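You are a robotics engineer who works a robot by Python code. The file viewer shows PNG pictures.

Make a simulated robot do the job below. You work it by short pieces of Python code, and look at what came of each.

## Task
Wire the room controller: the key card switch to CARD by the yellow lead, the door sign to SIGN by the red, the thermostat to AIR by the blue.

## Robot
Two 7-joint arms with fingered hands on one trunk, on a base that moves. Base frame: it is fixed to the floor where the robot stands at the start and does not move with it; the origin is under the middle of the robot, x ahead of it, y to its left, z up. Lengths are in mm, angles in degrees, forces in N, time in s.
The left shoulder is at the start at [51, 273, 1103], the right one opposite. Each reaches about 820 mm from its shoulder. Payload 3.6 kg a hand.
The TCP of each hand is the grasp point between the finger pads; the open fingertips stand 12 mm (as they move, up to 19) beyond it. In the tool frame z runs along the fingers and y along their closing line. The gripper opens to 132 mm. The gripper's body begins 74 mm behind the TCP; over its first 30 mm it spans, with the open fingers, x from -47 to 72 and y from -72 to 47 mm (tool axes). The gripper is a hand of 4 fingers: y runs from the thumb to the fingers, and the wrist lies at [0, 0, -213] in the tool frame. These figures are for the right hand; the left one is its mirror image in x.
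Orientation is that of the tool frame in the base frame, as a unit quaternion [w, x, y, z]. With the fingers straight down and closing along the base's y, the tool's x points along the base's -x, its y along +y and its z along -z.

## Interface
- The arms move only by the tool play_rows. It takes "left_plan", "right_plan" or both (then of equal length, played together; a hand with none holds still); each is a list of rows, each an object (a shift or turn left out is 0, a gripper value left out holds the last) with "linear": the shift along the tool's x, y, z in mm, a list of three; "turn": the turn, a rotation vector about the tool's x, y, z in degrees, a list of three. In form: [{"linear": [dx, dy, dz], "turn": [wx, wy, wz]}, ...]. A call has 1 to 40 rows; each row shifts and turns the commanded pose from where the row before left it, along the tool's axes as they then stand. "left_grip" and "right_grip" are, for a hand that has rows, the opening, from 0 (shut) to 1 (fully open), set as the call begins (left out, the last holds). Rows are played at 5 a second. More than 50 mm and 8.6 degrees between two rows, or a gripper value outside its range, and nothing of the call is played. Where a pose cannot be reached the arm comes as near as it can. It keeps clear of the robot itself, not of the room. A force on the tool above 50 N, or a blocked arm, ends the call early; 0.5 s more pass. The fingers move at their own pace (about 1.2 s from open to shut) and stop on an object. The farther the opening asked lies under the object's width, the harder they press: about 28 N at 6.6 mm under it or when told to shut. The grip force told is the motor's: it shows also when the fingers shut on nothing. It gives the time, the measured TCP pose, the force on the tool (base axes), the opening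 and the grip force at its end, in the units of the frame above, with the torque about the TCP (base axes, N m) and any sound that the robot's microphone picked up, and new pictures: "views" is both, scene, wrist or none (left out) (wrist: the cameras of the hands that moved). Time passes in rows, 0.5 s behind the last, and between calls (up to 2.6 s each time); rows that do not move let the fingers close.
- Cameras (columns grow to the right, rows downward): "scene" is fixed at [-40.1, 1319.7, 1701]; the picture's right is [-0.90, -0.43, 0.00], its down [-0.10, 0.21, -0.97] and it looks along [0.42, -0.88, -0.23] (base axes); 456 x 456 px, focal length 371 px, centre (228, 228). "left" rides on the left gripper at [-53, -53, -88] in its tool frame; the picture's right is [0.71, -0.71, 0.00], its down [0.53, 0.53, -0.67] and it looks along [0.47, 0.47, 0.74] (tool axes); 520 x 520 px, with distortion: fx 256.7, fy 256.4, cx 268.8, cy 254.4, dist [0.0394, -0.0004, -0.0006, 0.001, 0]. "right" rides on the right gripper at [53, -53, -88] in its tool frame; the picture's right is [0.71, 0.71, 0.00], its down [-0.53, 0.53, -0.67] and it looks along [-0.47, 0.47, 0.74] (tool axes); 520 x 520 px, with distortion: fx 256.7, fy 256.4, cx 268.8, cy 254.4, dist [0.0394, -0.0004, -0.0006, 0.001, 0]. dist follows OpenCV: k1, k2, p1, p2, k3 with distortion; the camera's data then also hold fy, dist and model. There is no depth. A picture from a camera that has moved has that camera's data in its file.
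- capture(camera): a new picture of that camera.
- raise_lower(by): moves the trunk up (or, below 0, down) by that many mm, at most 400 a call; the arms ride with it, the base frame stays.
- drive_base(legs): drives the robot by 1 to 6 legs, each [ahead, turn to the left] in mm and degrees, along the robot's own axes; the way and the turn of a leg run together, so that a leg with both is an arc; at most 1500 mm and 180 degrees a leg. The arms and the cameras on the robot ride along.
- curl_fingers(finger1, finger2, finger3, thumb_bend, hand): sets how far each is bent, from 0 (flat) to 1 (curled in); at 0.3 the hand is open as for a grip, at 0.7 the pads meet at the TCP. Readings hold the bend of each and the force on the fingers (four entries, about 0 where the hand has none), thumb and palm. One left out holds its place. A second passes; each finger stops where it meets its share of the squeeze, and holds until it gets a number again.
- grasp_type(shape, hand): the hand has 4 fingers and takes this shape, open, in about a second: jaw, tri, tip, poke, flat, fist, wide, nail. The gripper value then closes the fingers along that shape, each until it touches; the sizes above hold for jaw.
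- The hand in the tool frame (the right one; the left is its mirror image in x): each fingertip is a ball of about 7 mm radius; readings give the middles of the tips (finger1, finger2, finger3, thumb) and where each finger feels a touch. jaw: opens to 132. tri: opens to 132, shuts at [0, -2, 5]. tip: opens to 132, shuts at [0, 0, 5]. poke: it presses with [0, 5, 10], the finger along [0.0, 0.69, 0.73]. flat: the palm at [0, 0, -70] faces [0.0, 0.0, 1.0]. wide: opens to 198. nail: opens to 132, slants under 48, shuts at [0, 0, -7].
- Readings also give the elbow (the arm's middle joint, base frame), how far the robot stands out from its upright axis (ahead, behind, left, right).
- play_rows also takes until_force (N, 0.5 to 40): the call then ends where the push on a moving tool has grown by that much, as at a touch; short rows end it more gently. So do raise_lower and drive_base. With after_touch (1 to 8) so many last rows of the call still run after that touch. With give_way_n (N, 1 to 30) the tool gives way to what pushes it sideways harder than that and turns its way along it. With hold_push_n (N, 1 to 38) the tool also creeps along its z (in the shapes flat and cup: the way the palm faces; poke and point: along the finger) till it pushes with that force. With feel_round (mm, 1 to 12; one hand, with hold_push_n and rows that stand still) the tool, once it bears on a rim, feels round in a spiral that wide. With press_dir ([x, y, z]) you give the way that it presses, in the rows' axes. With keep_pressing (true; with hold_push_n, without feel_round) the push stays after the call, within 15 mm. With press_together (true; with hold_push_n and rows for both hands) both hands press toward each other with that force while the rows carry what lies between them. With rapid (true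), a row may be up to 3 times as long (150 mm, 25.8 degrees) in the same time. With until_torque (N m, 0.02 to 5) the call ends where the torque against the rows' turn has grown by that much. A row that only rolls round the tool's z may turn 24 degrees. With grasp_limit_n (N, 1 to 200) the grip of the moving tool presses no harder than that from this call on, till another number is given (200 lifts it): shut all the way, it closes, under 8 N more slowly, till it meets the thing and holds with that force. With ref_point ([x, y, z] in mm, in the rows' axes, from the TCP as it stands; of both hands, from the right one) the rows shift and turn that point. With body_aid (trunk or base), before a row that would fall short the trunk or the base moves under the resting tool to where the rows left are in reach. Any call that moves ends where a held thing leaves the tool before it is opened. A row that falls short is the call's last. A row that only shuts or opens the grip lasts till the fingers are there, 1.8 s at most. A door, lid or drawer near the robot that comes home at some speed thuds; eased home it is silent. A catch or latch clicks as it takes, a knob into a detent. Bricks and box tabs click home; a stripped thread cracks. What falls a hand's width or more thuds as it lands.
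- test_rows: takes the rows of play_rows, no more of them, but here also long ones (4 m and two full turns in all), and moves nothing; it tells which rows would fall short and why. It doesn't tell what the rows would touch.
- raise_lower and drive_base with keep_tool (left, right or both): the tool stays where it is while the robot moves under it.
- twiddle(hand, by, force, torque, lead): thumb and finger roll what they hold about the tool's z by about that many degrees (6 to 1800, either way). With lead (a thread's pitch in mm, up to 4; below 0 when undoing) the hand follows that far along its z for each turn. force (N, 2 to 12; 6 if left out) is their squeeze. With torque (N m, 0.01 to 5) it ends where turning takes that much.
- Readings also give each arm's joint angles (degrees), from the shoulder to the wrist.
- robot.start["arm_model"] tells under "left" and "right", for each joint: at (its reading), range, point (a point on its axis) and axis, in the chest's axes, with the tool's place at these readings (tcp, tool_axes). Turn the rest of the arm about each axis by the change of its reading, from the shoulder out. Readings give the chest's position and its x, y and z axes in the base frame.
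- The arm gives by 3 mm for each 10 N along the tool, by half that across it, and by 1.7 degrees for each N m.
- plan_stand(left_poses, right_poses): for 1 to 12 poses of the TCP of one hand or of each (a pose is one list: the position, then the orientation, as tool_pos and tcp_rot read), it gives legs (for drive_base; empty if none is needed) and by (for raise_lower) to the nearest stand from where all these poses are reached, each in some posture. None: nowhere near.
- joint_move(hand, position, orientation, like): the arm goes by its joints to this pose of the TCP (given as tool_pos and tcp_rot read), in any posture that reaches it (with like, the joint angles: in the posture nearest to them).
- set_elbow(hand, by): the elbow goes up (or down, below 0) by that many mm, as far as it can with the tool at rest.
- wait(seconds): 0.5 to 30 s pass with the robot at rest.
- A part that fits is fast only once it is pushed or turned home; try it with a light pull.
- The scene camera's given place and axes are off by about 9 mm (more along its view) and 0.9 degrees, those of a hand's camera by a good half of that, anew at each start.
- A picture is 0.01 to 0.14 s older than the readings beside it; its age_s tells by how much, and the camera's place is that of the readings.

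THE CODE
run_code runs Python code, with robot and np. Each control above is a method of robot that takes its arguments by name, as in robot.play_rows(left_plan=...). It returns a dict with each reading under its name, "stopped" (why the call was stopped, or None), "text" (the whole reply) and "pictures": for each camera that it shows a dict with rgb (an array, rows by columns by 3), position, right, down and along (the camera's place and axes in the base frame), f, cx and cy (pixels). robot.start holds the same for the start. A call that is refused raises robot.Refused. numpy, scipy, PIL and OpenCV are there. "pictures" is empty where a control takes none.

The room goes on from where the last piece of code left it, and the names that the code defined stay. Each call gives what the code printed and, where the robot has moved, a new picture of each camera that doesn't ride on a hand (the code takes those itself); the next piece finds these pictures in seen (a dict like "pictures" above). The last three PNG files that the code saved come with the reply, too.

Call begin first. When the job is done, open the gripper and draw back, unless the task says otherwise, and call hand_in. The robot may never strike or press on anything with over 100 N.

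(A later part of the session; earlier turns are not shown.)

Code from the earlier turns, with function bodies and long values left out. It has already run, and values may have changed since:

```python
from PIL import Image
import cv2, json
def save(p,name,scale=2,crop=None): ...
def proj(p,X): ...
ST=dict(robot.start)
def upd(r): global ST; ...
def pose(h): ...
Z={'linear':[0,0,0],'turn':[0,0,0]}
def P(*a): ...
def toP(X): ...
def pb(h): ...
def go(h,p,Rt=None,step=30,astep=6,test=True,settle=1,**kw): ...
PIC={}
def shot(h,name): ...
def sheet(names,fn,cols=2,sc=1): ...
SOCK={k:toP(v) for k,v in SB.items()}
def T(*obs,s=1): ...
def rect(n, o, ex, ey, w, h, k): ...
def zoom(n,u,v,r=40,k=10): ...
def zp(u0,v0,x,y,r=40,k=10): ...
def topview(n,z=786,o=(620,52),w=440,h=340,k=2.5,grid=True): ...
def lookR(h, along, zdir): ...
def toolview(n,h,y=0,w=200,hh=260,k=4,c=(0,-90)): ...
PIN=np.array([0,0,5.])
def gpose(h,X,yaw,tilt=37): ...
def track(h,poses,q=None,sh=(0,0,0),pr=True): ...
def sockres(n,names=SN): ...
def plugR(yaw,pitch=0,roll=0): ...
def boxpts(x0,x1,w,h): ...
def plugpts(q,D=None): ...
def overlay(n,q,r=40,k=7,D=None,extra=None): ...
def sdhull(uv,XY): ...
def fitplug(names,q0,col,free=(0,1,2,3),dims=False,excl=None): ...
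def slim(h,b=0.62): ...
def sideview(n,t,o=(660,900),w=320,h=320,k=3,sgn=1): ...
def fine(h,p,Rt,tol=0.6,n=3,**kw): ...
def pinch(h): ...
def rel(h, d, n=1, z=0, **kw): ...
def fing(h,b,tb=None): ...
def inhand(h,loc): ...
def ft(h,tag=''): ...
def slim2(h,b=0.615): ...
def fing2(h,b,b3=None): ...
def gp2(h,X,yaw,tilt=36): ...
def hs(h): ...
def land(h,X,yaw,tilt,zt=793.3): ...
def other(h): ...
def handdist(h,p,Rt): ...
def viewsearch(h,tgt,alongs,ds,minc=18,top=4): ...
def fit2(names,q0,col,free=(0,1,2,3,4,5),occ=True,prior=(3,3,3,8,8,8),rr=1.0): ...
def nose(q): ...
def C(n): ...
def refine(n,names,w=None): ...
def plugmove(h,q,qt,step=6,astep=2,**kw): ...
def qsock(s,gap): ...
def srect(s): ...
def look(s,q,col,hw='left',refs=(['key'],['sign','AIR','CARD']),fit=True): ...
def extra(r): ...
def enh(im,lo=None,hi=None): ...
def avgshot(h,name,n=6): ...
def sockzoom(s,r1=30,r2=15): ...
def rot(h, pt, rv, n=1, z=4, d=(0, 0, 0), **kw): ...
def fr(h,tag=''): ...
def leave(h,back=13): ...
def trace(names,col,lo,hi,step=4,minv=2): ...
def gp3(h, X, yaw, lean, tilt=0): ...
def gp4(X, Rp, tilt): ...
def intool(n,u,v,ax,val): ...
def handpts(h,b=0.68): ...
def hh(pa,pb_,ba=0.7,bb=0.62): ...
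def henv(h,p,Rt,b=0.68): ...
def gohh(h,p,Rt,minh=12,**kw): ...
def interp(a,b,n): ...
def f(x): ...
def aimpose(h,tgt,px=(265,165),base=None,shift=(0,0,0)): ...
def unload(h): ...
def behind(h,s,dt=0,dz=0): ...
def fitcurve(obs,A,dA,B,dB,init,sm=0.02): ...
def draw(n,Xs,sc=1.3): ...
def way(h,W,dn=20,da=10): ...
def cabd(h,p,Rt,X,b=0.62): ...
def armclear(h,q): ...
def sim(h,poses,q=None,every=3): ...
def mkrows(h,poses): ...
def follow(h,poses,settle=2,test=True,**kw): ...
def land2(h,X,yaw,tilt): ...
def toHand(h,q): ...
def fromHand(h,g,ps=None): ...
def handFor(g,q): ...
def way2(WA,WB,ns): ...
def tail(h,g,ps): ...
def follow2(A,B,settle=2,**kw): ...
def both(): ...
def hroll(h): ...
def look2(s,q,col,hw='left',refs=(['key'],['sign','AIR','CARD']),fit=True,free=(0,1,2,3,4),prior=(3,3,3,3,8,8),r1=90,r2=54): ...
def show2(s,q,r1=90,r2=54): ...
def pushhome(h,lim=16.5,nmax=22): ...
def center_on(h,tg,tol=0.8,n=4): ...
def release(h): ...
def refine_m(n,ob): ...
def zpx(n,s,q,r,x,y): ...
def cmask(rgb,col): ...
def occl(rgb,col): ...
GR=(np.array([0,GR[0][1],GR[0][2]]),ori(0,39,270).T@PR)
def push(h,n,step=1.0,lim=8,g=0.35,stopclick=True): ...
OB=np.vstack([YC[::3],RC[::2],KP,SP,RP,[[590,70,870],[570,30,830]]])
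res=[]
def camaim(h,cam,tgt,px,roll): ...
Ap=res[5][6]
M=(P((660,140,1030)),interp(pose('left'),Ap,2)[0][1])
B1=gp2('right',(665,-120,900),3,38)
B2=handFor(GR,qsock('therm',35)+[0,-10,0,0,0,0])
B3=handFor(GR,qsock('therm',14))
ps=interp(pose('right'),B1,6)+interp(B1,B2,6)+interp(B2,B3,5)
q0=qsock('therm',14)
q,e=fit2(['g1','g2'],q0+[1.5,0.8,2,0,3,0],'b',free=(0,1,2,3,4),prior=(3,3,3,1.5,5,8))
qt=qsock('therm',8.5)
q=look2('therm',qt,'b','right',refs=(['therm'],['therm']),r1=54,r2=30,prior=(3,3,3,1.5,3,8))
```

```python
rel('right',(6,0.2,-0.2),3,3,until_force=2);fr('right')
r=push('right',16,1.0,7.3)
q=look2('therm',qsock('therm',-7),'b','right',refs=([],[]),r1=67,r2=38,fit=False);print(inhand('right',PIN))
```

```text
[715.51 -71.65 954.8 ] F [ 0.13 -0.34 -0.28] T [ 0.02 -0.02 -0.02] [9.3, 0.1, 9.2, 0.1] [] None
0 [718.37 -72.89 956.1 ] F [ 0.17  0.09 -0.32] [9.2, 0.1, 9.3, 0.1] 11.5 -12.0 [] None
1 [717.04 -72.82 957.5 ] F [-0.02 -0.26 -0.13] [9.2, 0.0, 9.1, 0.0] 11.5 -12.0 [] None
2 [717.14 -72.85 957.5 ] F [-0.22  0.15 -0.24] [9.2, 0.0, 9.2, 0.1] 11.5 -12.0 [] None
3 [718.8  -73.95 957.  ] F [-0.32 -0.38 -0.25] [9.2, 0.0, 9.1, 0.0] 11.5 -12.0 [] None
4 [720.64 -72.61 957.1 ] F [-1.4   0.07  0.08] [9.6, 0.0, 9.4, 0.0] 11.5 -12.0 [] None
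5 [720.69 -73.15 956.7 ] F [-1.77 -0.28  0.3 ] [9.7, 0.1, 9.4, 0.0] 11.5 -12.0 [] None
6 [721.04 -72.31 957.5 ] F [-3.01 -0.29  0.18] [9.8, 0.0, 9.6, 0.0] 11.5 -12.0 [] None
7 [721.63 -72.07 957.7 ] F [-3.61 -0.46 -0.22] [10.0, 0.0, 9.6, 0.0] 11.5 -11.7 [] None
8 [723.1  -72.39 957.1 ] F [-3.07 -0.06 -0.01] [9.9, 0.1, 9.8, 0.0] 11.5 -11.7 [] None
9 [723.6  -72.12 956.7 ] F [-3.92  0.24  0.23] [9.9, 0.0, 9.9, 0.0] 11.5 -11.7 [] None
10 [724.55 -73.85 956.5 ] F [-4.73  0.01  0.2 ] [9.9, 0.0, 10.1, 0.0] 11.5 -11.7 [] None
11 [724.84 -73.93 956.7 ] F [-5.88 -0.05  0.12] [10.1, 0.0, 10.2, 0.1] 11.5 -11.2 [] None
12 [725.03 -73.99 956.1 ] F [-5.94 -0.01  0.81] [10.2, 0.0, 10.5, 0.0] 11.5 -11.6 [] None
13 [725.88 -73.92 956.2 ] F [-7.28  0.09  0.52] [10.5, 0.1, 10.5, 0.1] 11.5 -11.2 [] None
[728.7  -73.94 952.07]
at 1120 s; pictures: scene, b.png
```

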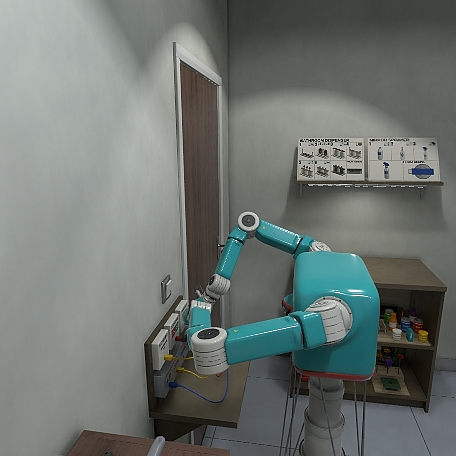

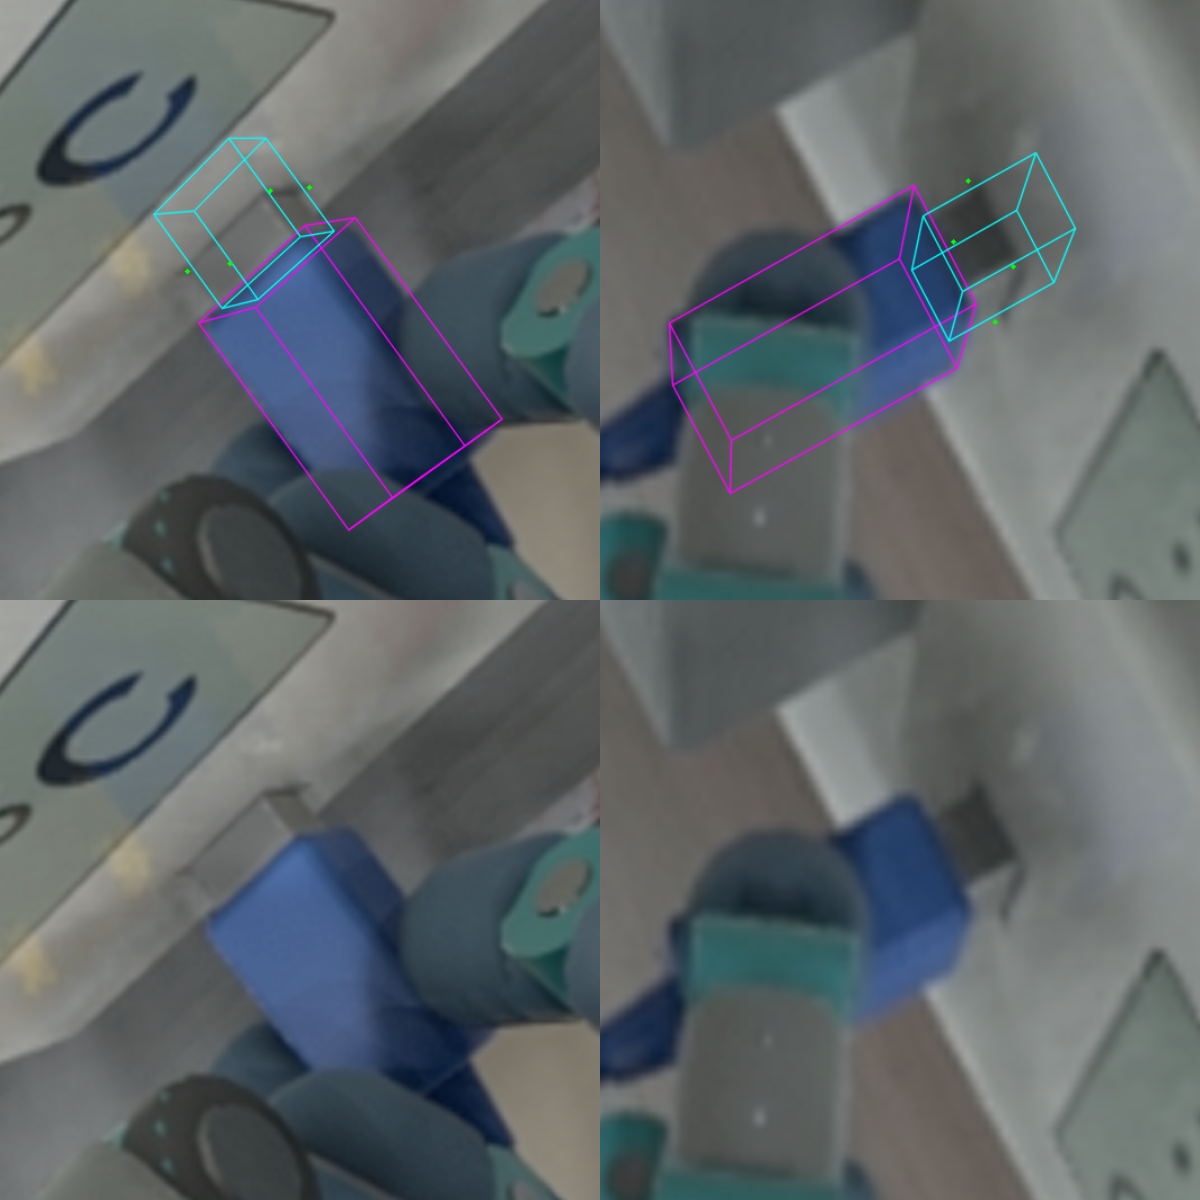

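```python
r=push('right',1,1.0,9)
unload('right')
fing2('right',0.62);hs('right')
go('right',*gp2('right',SOCK['therm']+[-41.5,0,-0.7],0,32),step=5,astep=2,settle=3)
center_on('right',SOCK['therm']+[-41.0,0,-0.7],1.3)
fing2('right',0.69);hs('right');fing2('right',0.70);hs('right');print(ST['right_touch'])
q=look2('therm',qsock('therm',-7),'b','right',refs=([],[]),r1=90,r2=54,fit=False)
```

```text
0 [726.32 -73.84 956.5 ] F [-7.7  -0.26  0.81] [10.6, 0.0, 10.5, 0.1] 13.8 -11.2 [] None
 [725.88 -73.92 956.7 ] F [-3.94 -0.01 -0.09] T [-0.02 -0.   -0.02] [10.1, 0.0, 9.8, 0.1] [] None
 [725.09 -73.8  957.1 ] F [-0.96 -0.26 -0.13] T [-0.03 -0.    0.  ] [9.6, 0.0, 9.8, 0.0] [] None
right P [725.25 -73.95 957.6 ] F [ 0.47  0.18 -0.5 ] tips [21.6, -0.6, 5.0] [-20.7, -0.1, 5.3] ff [0.1, 0.1, 0.0, 0.0, 0.0, 0.0] bend [0.62, 0.87, 0.62, 1.0] gf 0.0 None
pinch at [711.22 -72.69 949.77]
right P [708.46 -72.63 953.9 ] F [-0.07  0.12  0.  ] tips [9.1, 0.4, 4.8] [-9.1, 0.2, 5.4] ff [0.6, 0.0, 0.4, 0.1, 0.0, 0.0] bend [0.69, 0.87, 0.69, 1.0] gf 0.3 None
right P [709.54 -72.84 953.2 ] F [-0.91 -0.99  0.4 ] tips [7.5, 0.5, 5.7] [-7.2, 0.8, 6.0] ff [3.3, 0.1, 3.0, 0.0, 0.1, 0.0] bend [0.7, 0.87, 0.69, 1.0] gf 2.5 None
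[[3.2, -2.5, 4.3], None, [-3.6, -2.6, 4.2], None]
at 1130 s; pictures: scene, b.png
```

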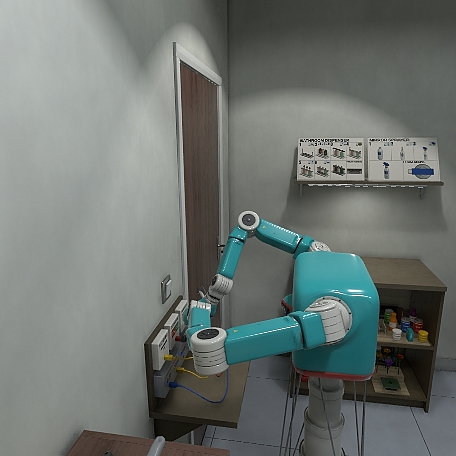

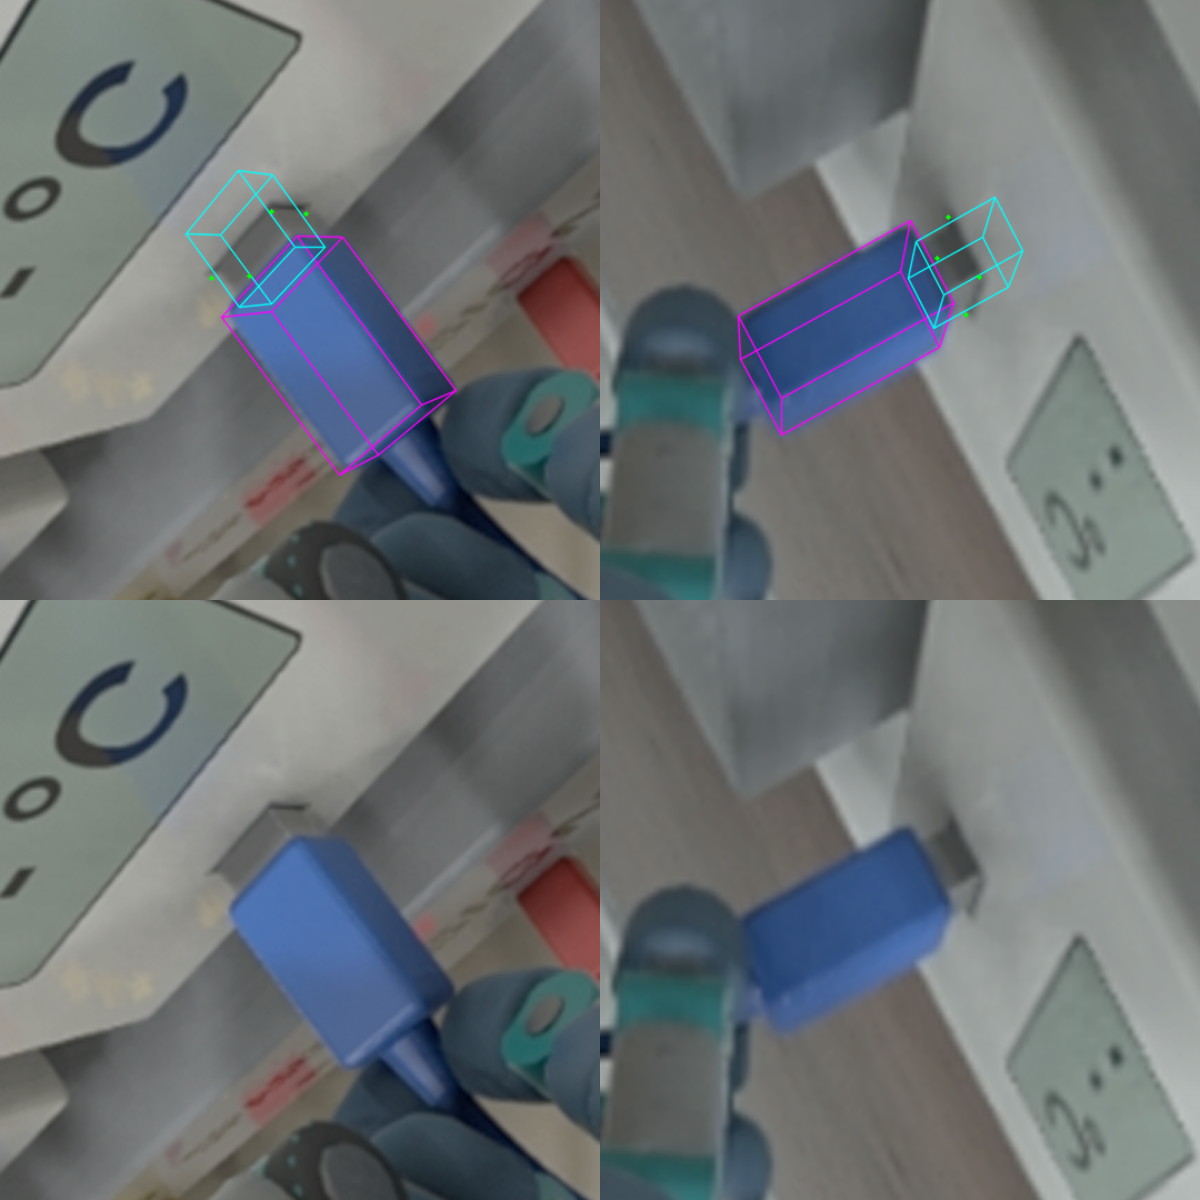

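```python
fing2('right',0.65);rel('right',(-0.3,-0.3,1.6),1,3)
fing2('right',0.69);fing2('right',0.70);hs('right');print(ST['right_touch'])
r=push('right',20,1.4,16.5,g=0.2,stopclick=False)
q=look2('therm',qsock('therm',-12),'b','right',refs=([],[]),r1=90,r2=54,fit=False)
```

```text
right P [708.04 -72.61 955.7 ] F [-2.46  0.5   0.  ] tips [6.2, 0.4, 5.5] [-9.9, -0.2, 7.8] ff [4.2, 0.0, 3.9, 0.0, 0.1, 0.1] bend [0.7, 0.87, 0.67, 1.0] gf 4.6 None
[[2.0, -1.1, 5.5], None, [-5.1, -1.1, 7.0], None]
0 [708.47 -72.94 955.2 ] F [-3.39 -0.05 -0.39] [4.5, 0.1, 4.3, 0.0] 6.2 -9.9 [] None
1 [708.32 -72.38 954.9 ] F [-3.71  0.18 -0.2 ] [4.9, 0.0, 4.3, 0.0] 6.2 -9.9 [] None
2 [708.88 -72.23 954.7 ] F [-7.02 -0.07 -0.1 ] [5.6, 0.1, 5.7, 0.0] 6.2 -9.9 [] None
3 [711.01 -72.43 953.7 ] F [-7.38  0.77  0.02] [3.0, 0.1, 9.4, 0.1] 12.1 -3.6 [] None
4 [714.38 -74.45 953.1 ] F [-7.09 -0.21 -0.15] [4.6, 0.0, 5.6, 0.0] 8.0 -10.1 [] stopped in row 5 (right hand): the held thing left the tool; the commanded pose is now the measured one
at 1141 s; pictures: scene, b.png
```

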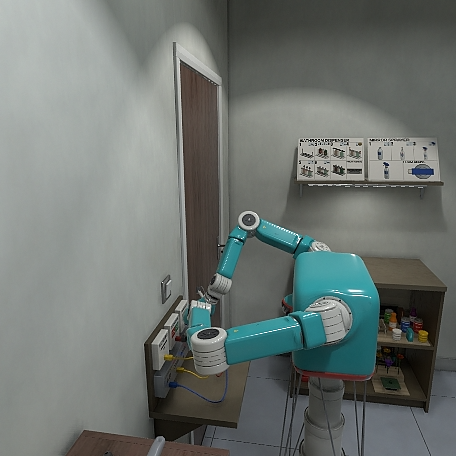

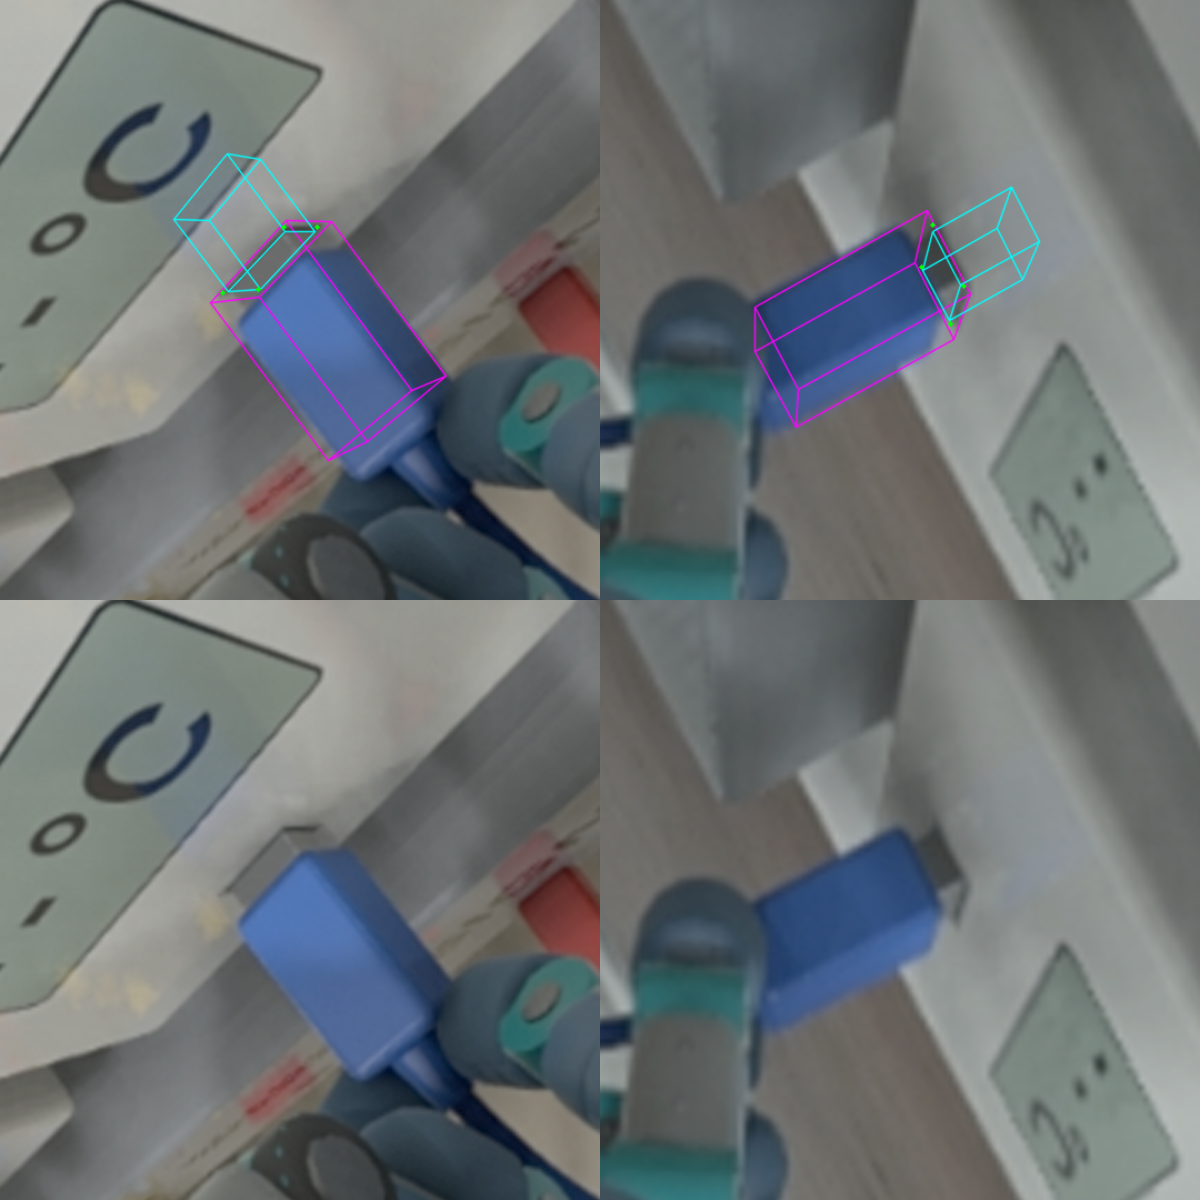

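```python
fing2('right',0.64)
center_on('right',SOCK['therm']+[-39.5,0,0.0],1.1)
fing2('right',0.69);fing2('right',0.70);hs('right');print(ST['right_touch'])
r=rel('right',(18,0,0.3),9,3,until_force=16);hs('right');print(extra(r))
q=look2('therm',qsock('therm',-12),'b','right',refs=([],[]),r1=90,r2=54,fit=False)
```

```text
pinch at [713.3  -73.39 950.77]
right P [709.67 -71.31 956.5 ] F [-0.98 -0.13 -0.3 ] tips [7.9, -0.8, 7.3] [-8.3, 0.8, 6.2] ff [5.6, 0.0, 4.7, 0.0, 0.0, 0.0] bend [0.68, 0.87, 0.69, 1.0] gf 4.8 None
[[3.3, -0.6, 6.5], None, [-3.0, -0.2, 7.5], None]
right P [714.43 -73.21 955.7 ] F [-5.78 -2.7   1.4 ] tips [6.5, -0.2, 6.8] [-10.0, 0.2, 6.5] ff [9.0, 0.1, 3.2, 0.1, 0.1, 0.0] bend [0.7, 0.87, 0.67, 1.0] gf 6.1 stopped in row 9 (right hand): the force on the tool changed by as much as was asked; the commanded pose now lies on the row's line, as far along as the tool got
['heard: snap']
at 1151 s; pictures: scene, b.png
```

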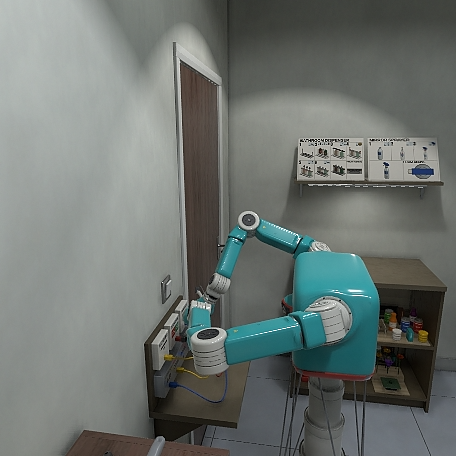

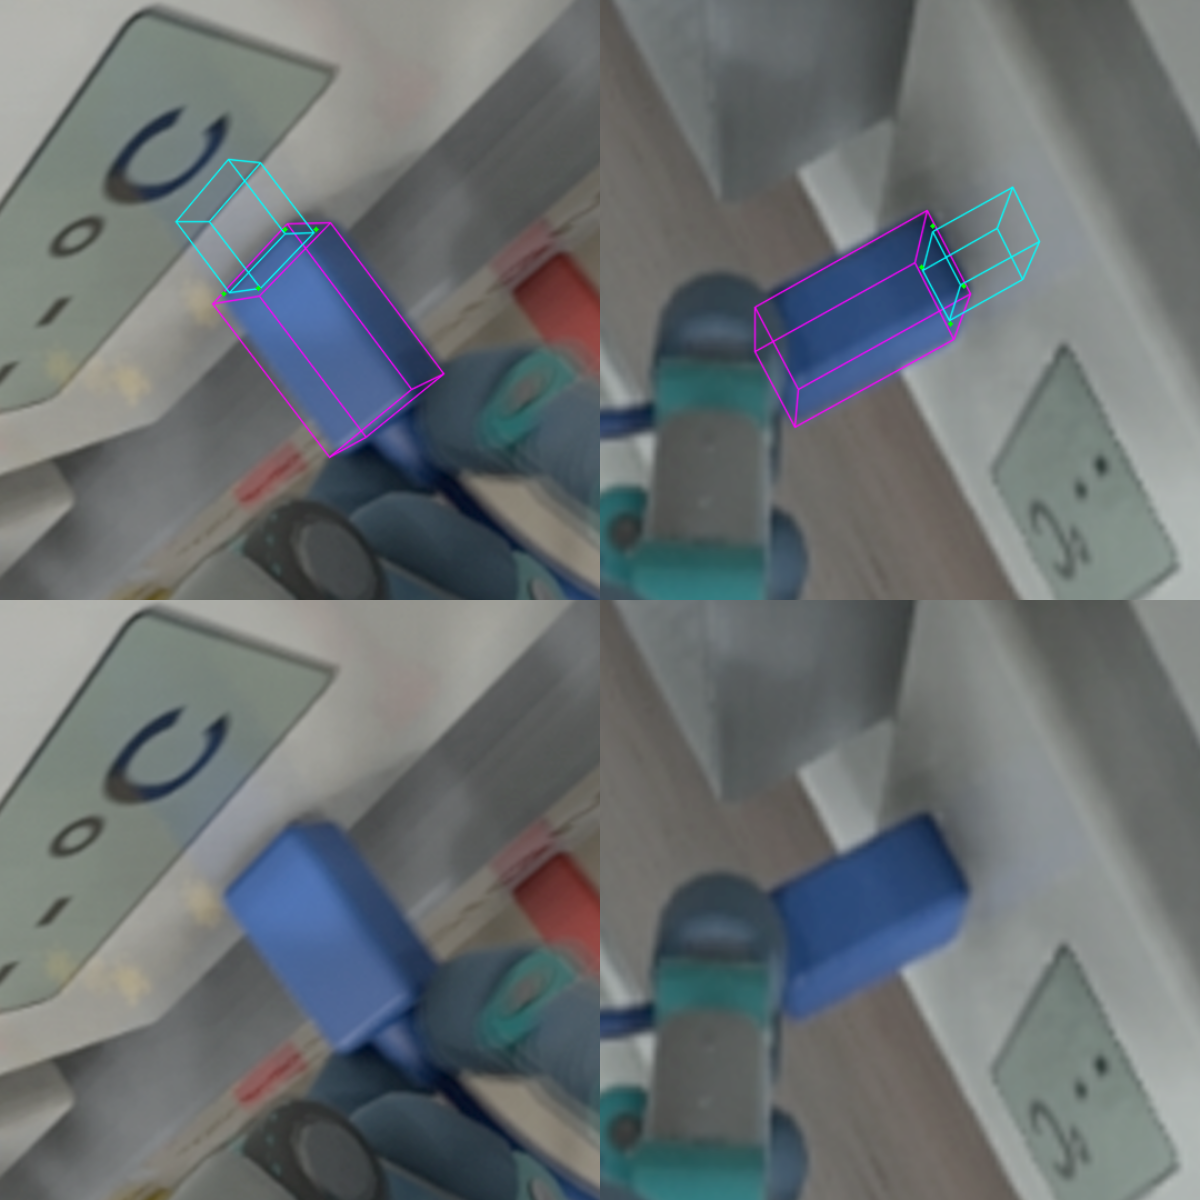

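```python
r=rel('right',(7,0,0),4,3,until_force=11);hs('right');print(extra(r))
fing2('right',0.6);rel('right',(-10,0,2),2,2);fr('right')
q=look2('therm',qsock('therm',-12),'b','right',refs=([],[]),r1=67,r2=38,prior=(3,3,3,1.5,3,8))
```

```text
right P [715.47 -73.2  954.2 ] F [-4.07 -0.38  0.8 ] tips [8.9, 0.1, 5.9] [-9.1, 0.4, 4.5] ff [5.7, 0.1, 1.4, 0.1, 0.1, 0.0] bend [0.69, 0.87, 0.68, 1.0] gf 3.0 stopped in row 5 (right hand): the force on the tool changed by as much as was asked; the commanded pose now lies on the row's line, as far along as the tool got
[]
 [707.83 -72.65 955.7 ] F [-0.1  -0.23  0.16] T [ 0.01 -0.06 -0.01] [0.1, 0.1, 0.0, 0.1] [] None
plug [739.53 -72.86 950.31  -0.54   1.36   0.  ] 0.13 nose-sock [12.69 -0.27 -0.58]
at 1154 s; pictures: scene, b.png
```

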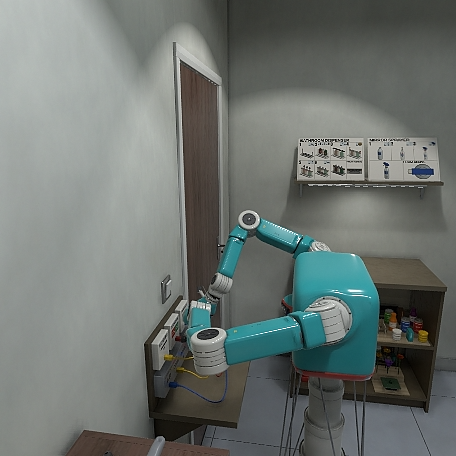

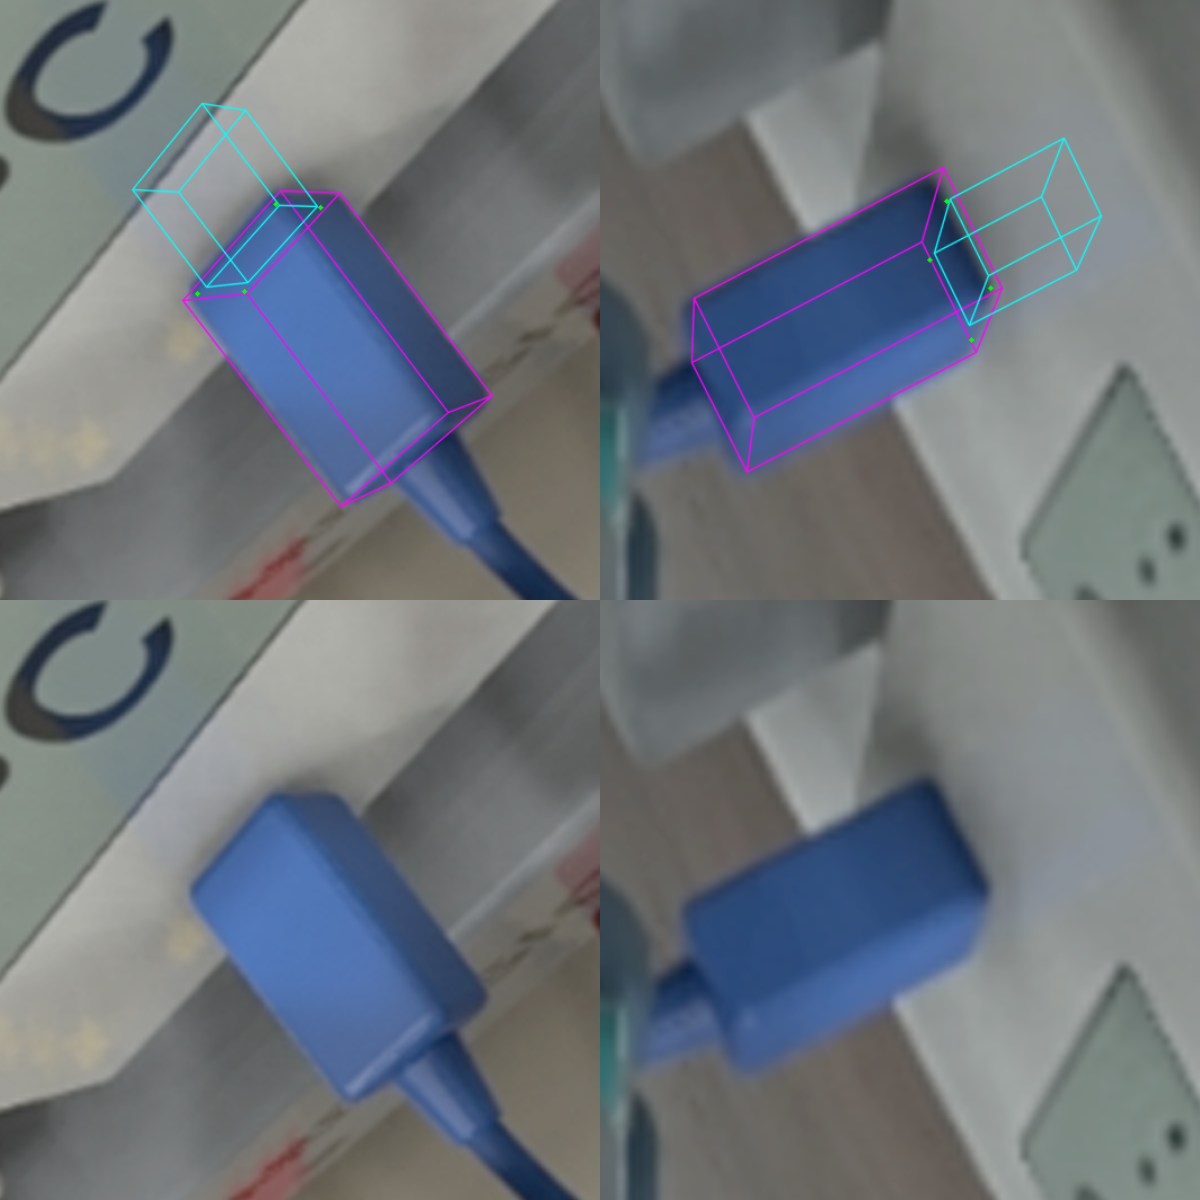

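```python
rel('right',(-15,0,30),3,0,until_force=3)
follow('right',interp(pose('right'),gp2('right',(655,-150,1000),0,35),6),until_force=3)
Bp=aimpose('right',(735,0,900),(150,190),base=gp2('right',(670,-190,905),0,35))
ps=interp(pose('right'),gp2('right',(660,-200,980),0,35),4);ps+=interp(ps[-1],Bp,8)
print(toP(Bp[0]),min(henv('right',*a,0.6) for a in ps),min(cabd('right',*a,OB,0.6) for a in ps))
follow('right',ps,until_force=3);avgshot('right','vR',4);pb('right')
A1=gp2('left',(640,140,1020),-20,35)
ps=interp(pose('left'),(P((660,60,1040)),pose('left')[1]),4);ps+=interp(ps[-1],A1,12);print(min(cabd('left',*a,OB,0.6) for a in ps),min(henv('left',*a,0.6) for a in ps))
follow('left',ps,until_force=3)
Ap=aimpose('left',(735,110,900),(385,190),base=gp2('left',(665,275,915),0,35))
ps=interp(pose('left'),gp2('left',(650,280,1010),0,35),7);ps+=interp(ps[-1],Ap,8);print(toP(Ap[0]),min(cabd('left',*a,OB,0.6) for a in ps),min(henv('left',*a,0.6) for a in ps))
assert min(cabd('left',*a,OB,0.6) for a in ps)>15
follow('left',ps,until_force=3);avgshot('left','vL',4);pb('left')
sheet(['vL','vR'],'a.png',2,1.5)
```

```text
[ 649.44 -157.93  934.05] 89.24226866655977 105.28261756918882
right P [ 648.65 -157.64  933.5 ] z [0.52, 0.42, -0.75] x [0.24, -0.91, -0.34] F [ 0.78  0.19 -0.4 ] w 40.0 J [93, 70, -117, 123, 26, -24, -71] elb [ 434. -448. 1275.] None
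49.78767508006212 49.95002685838922
[648.05 247.63 938.79] 59.40796153049271 89.15521999707627
left P [647.88 249.54 939.5 ] z [0.53, -0.35, -0.77] x [-0.2, -0.94, 0.29] F [0.56 0.15 1.5 ] w 40.1 J [78, 71, -96, 128, 37, -41, -85] elb [ 442.  564. 1232.] None
at 1181 s; pictures: scene, a.png
```

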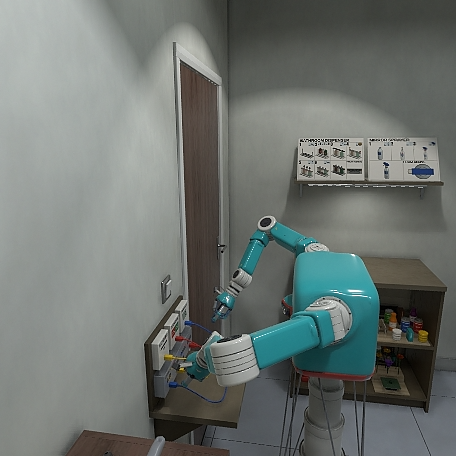

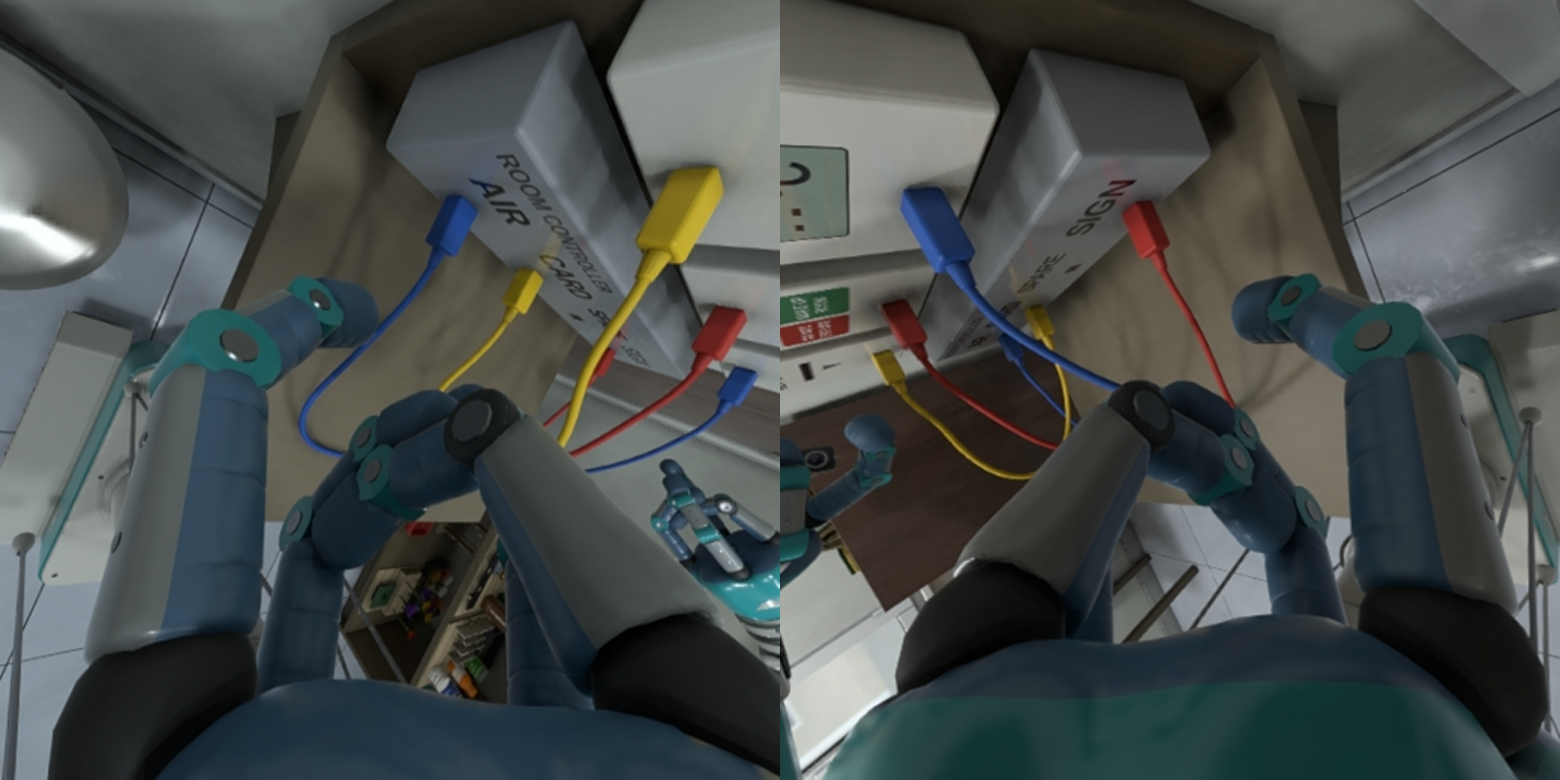

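```python
refine('vL',['SPARE']);refine('vR',['SPARE'])
ims=[]
for s,col,ns in [('key','y',['vL','vR']),('CARD','y',['vL']),('sign','r',['vL','vR']),('SIGN','r',['vR']),('therm','b',['vR','vL']),('AIR','b',['vL'])]:
    q,e=fit2(ns,qsock(s,-12),col,free=(0,1,2),prior=(3,0.3,0.3,3,3,3));print(s,np.round(nose(q)-SOCK[s],1),round(e,2))
    n=ns[0];p=C(n);d=(P(q[:3])-p['position'])@p['along'];r=int(np.clip(257/d*34,20,60));u=proj(p,P(q[:3]))[0]
    z=np.clip(255*(zoom(n,*u,r,8)/255.)**0.7,0,255).astype(np.uint8);z=cv2.resize(z,(400,400));cv2.putText(z,s,(5,20),0,.7,(255,255,255),2);ims.append(z)
Image.fromarray(np.vstack([np.hstack(ims[0::2]),np.hstack(ims[1::2])])).save('b.png')
```

```text
vL dv [ 0.29  0.23 -0.08 -0.08  0.13  0.05] res [0. 0.] area [np.float64(0.95)]
vR dv [-0.03  0.14  0.03 -0.05 -0.01 -0.02] res [-0.  0.] area [np.float64(0.93)]
key [11.4  0.6  0.1] 0.19
CARD [11.5  0.2 -0.2] 0.13
sign [12.  -0.1 -0.2] 0.14
SIGN [11.8  0.2  0.1] 0.09
therm [11.4 -0.2 -0. ] 0.15
AIR [12.1  0.2 -0.6] 0.1
at 1181 s; pictures: b.png
```

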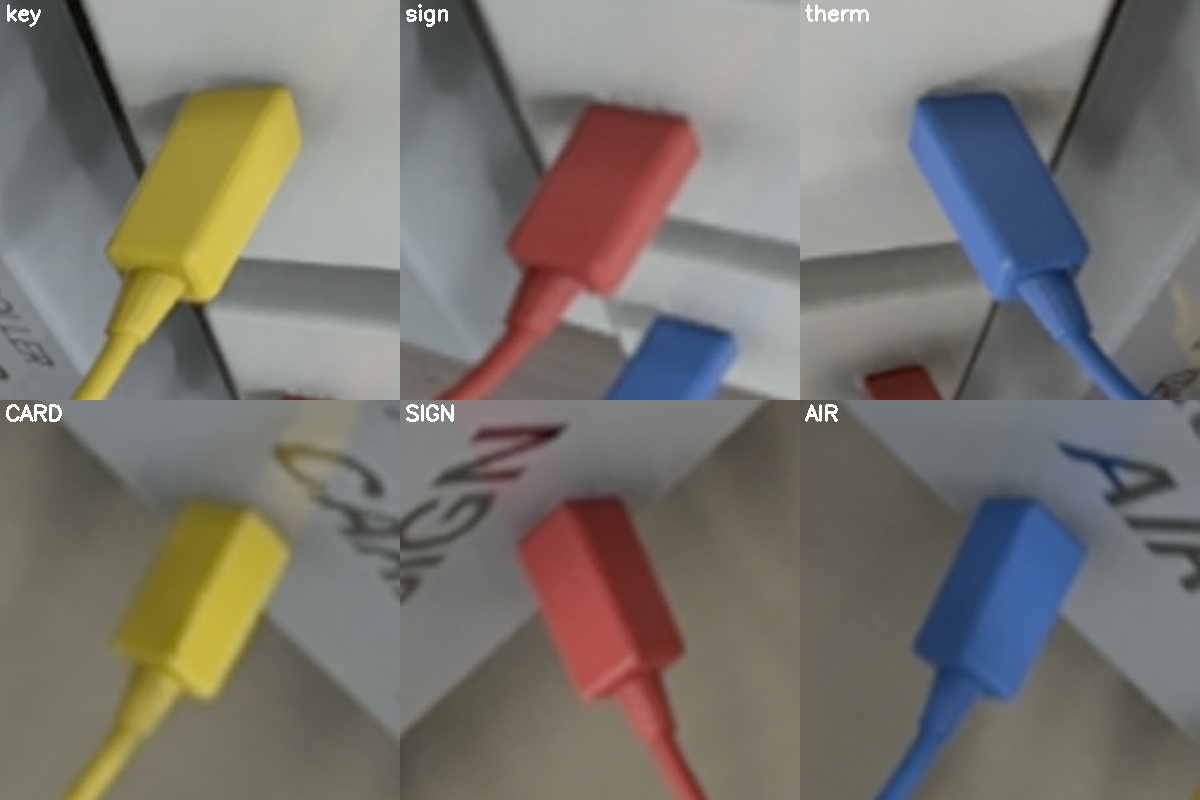

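```python
A=interp(pose('left'),gp2('left',(560,360,1030),-10,35),10);B=interp(pose('right'),gp2('right',(560,-260,1030),10,35),10)
follow2(A,B,until_force=4)
for h in ('left','right'):
    fing2(h,0.3);upd(robot.curl_fingers(finger2=0.3,hand=h));upd(robot.grasp_type(shape='jaw',hand=h))
r=upd(robot.play_rows(left_plan=[Z]*3,right_plan=[Z]*3,left_grip=1,right_grip=1));upd(robot.wait(seconds=3))
pb('left');pb('right');ft('left');ft('right');print(extra(ST))
shot('left','k1');shot('right','k2');sheet(['k1','k2'],'a.png',2,1.3)
avgshot('scene','ks',4);save(PIC['ks'],'s.png',6,(130,280,270,430))
Image.fromarray(np.hstack([robot.start['pictures']['scene']['rgb'],PIC['ks']['rgb']])).resize((1368,684),Image.LANCZOS).save('b.png')
```

```text
TEST left hand would fall short: row 8, 9, 10 (row 8: joint 4 at its end (1 is at the shoulder); short by 8.0 mm and 1.0 degrees; another posture of the arm reaches the last pose; with body_aid the robot looks for a place from which the rows are in reach)
right hand would fall short: row 9, 10 (row 9: joint 3, 4 at its end (1 is at the shoulder); short by 8.0 mm and 1.0 degrees; another posture of the arm reaches the last pose; with body_aid the robot looks for a place from which the rows are in reach)
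left fingertips at the last pose, as now bent (base frame): [[438.0, 523.0, 1029.0], [429.0, 499.0, 1057.0], [442.0, 477.0, 1030.0], [396.0, 495.0, 1053.0]]
right fingertips at the last pose, as now bent (base frame): [[622.0, -114.0, 1029.0], [602.0, -98.0, 1056.0], [601.0, -73.0, 1029.0], [572.0, -113.0, 1052.0]]
Traceback (most recent call last):
  File "code184", line 3, in <module>
    follow2(A,B,until_force=4)
    ~~~~~~~^^^^^^^^^^^^^^^^^^^
  File "code130", line 8, in follow2
    if not t['text'].startswith('every row is in reach'): print('TEST',t['text']);raise RuntimeError('reach')
                                                                                  ^^^^^^^^^^^^^^^^^^^^^^^^^^^
RuntimeError: reach
at 1181 s; pictures: scene
```

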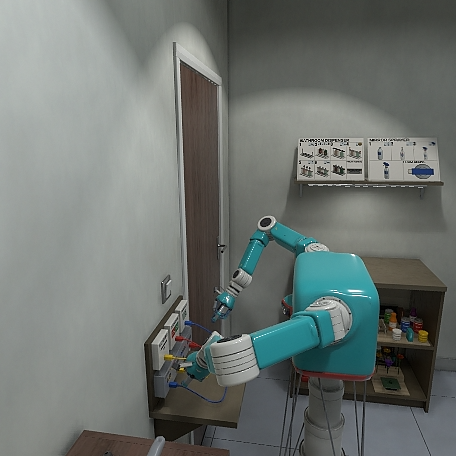

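```python
A=interp(pose('left'),gp2('left',(570,360,1020),-10,15),10);B=interp(pose('right'),gp2('right',(570,-260,1020),10,15),10)
follow2(A,B,until_force=4)
for h in ('left','right'):
    fing2(h,0.3);upd(robot.curl_fingers(finger2=0.3,hand=h));upd(robot.grasp_type(shape='jaw',hand=h))
r=upd(robot.play_rows(left_plan=[Z]*3,right_plan=[Z]*3,left_grip=1,right_grip=1));upd(robot.wait(seconds=3))
pb('left');pb('right');ft('left');ft('right');print(extra(ST))
shot('left','k1');shot('right','k2');sheet(['k1','k2'],'a.png',2,1.3)
avgshot('scene','ks',4);save(PIC['ks'],'s.png',6,(130,280,270,430))
Image.fromarray(np.hstack([robot.start['pictures']['scene']['rgb'],PIC['ks']['rgb']])).resize((1368,684),Image.LANCZOS).save('b.png')
```

```text
left P [ 569.46  357.3  1023.1 ] z [0.25, -0.05, -0.97] x [-0.18, -0.98, 0.0] F [ 0.7 -0.1  0.5] w 132.0 J [103, 89, -104, 135, 86, -62, -122] elb [ 362.  599. 1323.] None
right P [ 570.27 -261.13 1023.9 ] z [0.25, 0.05, -0.97] x [0.18, -0.98, -0.0] F [-0.45 -1.54  0.7 ] w 129.9 J [120, 85, -125, 132, 89, -53, -126] elb [ 352. -470. 1360.] None
 [[-72.0, 0.1, 5.1], [-0.2, 71.6, 5.4], [71.8, 0.0, 5.2], [-0.4, -73.8, 6.1]] [0.3, 0.3, 0.3, 0.3] [0.0, 0.0, 0.0, 0.1, 0.0, 0.1]
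 [[73.3, 0.2, 4.6], [0.4, 73.4, 5.0], [-71.7, 0.1, 5.3], [0.7, -73.3, 5.1]] [0.3, 0.3, 0.3, 0.31] [0.1, 0.0, 0.0, 0.1, 0.1, 0.0]
[]
at 1199 s; pictures: scene, a.png, s.png, b.png
```

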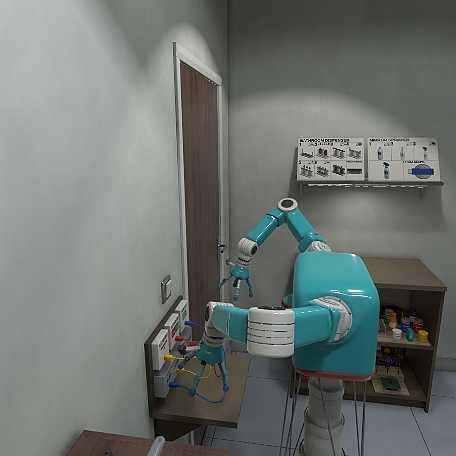

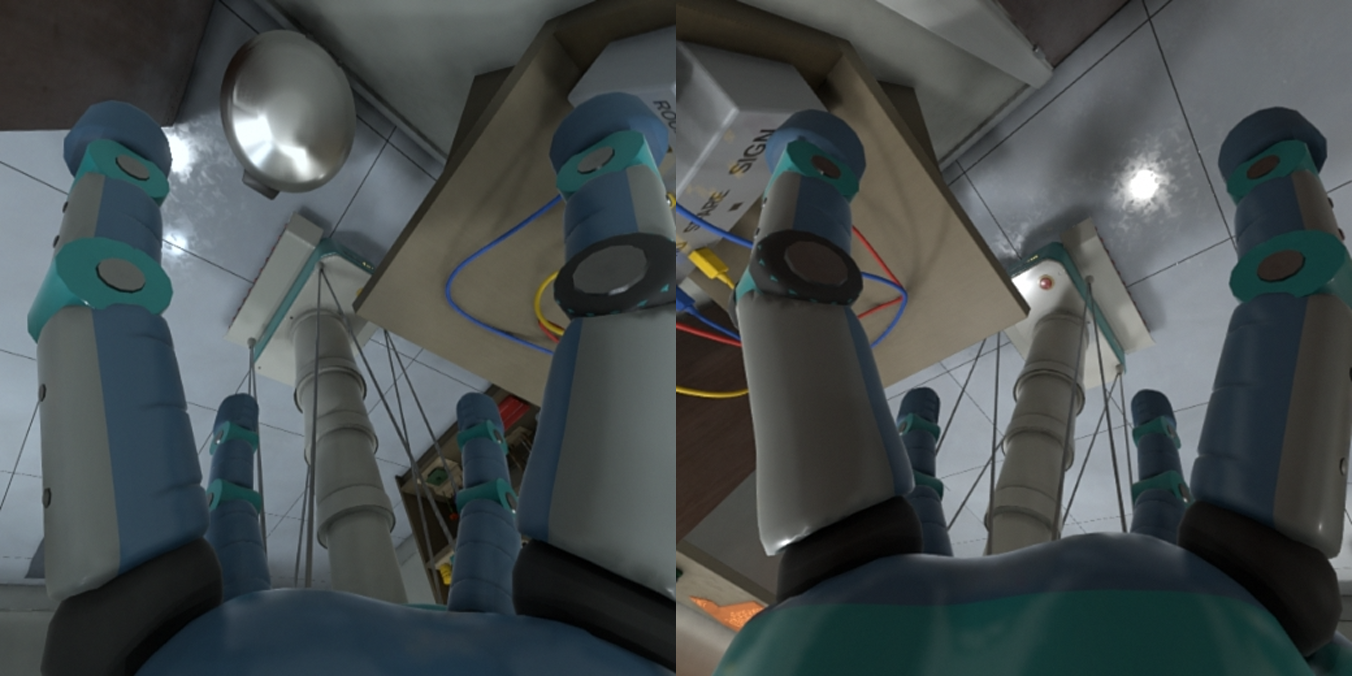

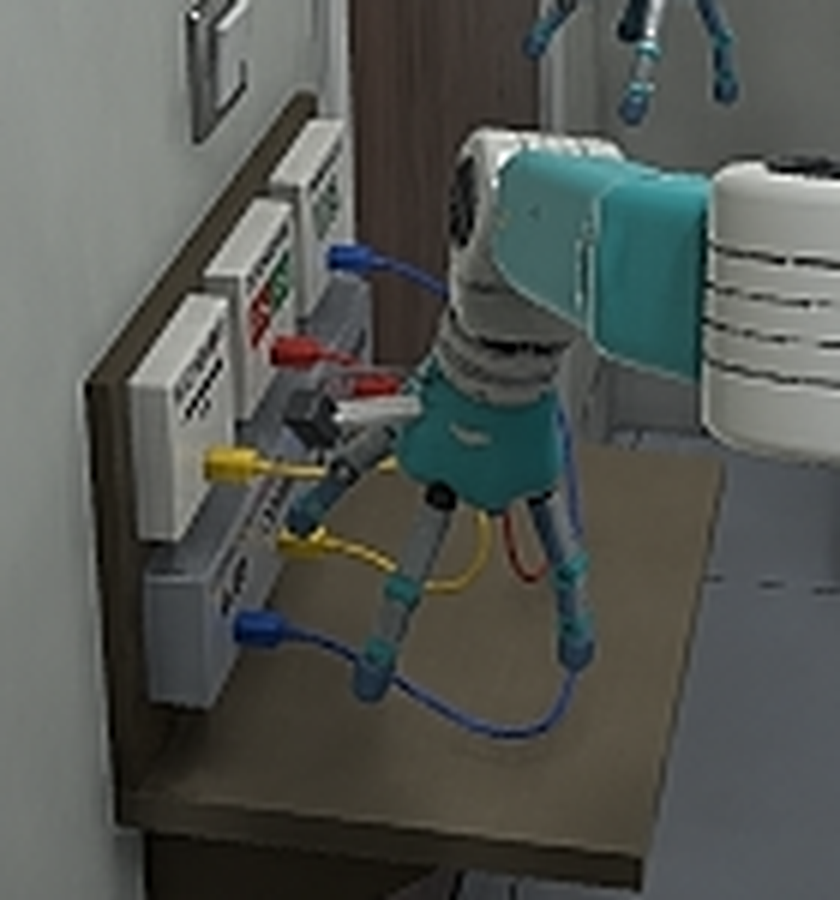

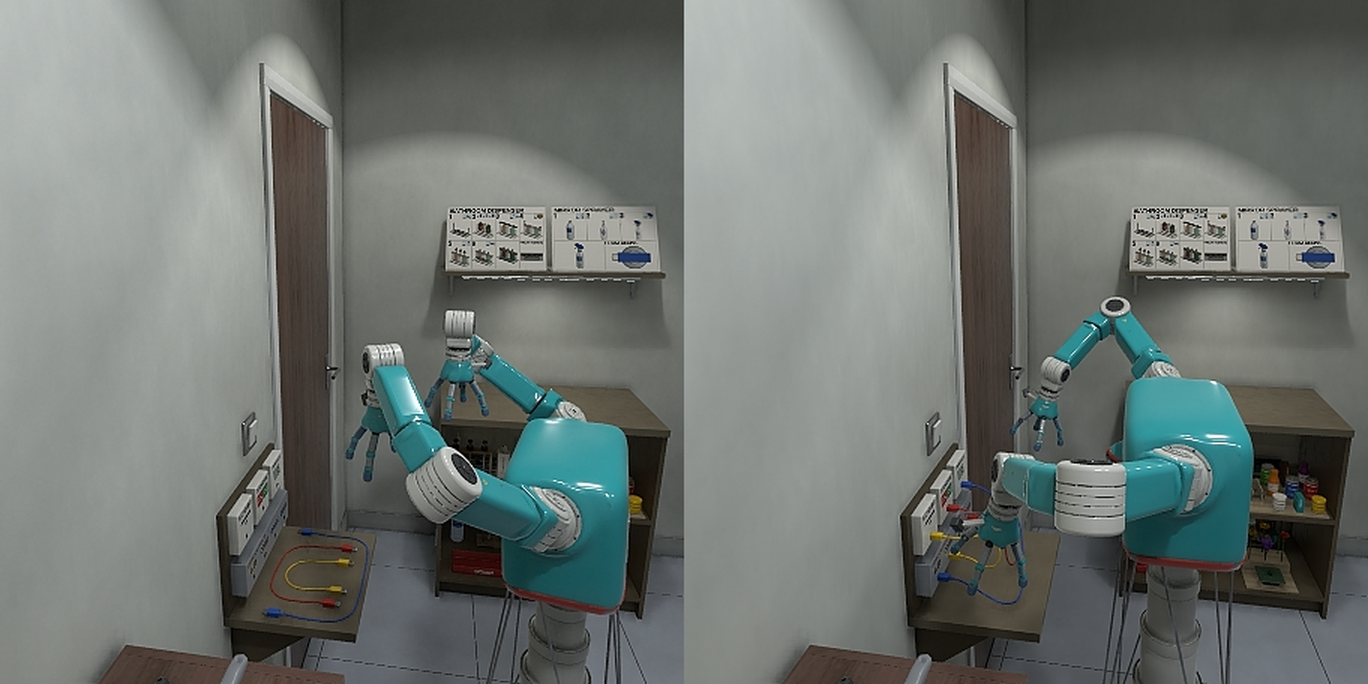

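Request:
hand_in()

```text
Handed in.
```

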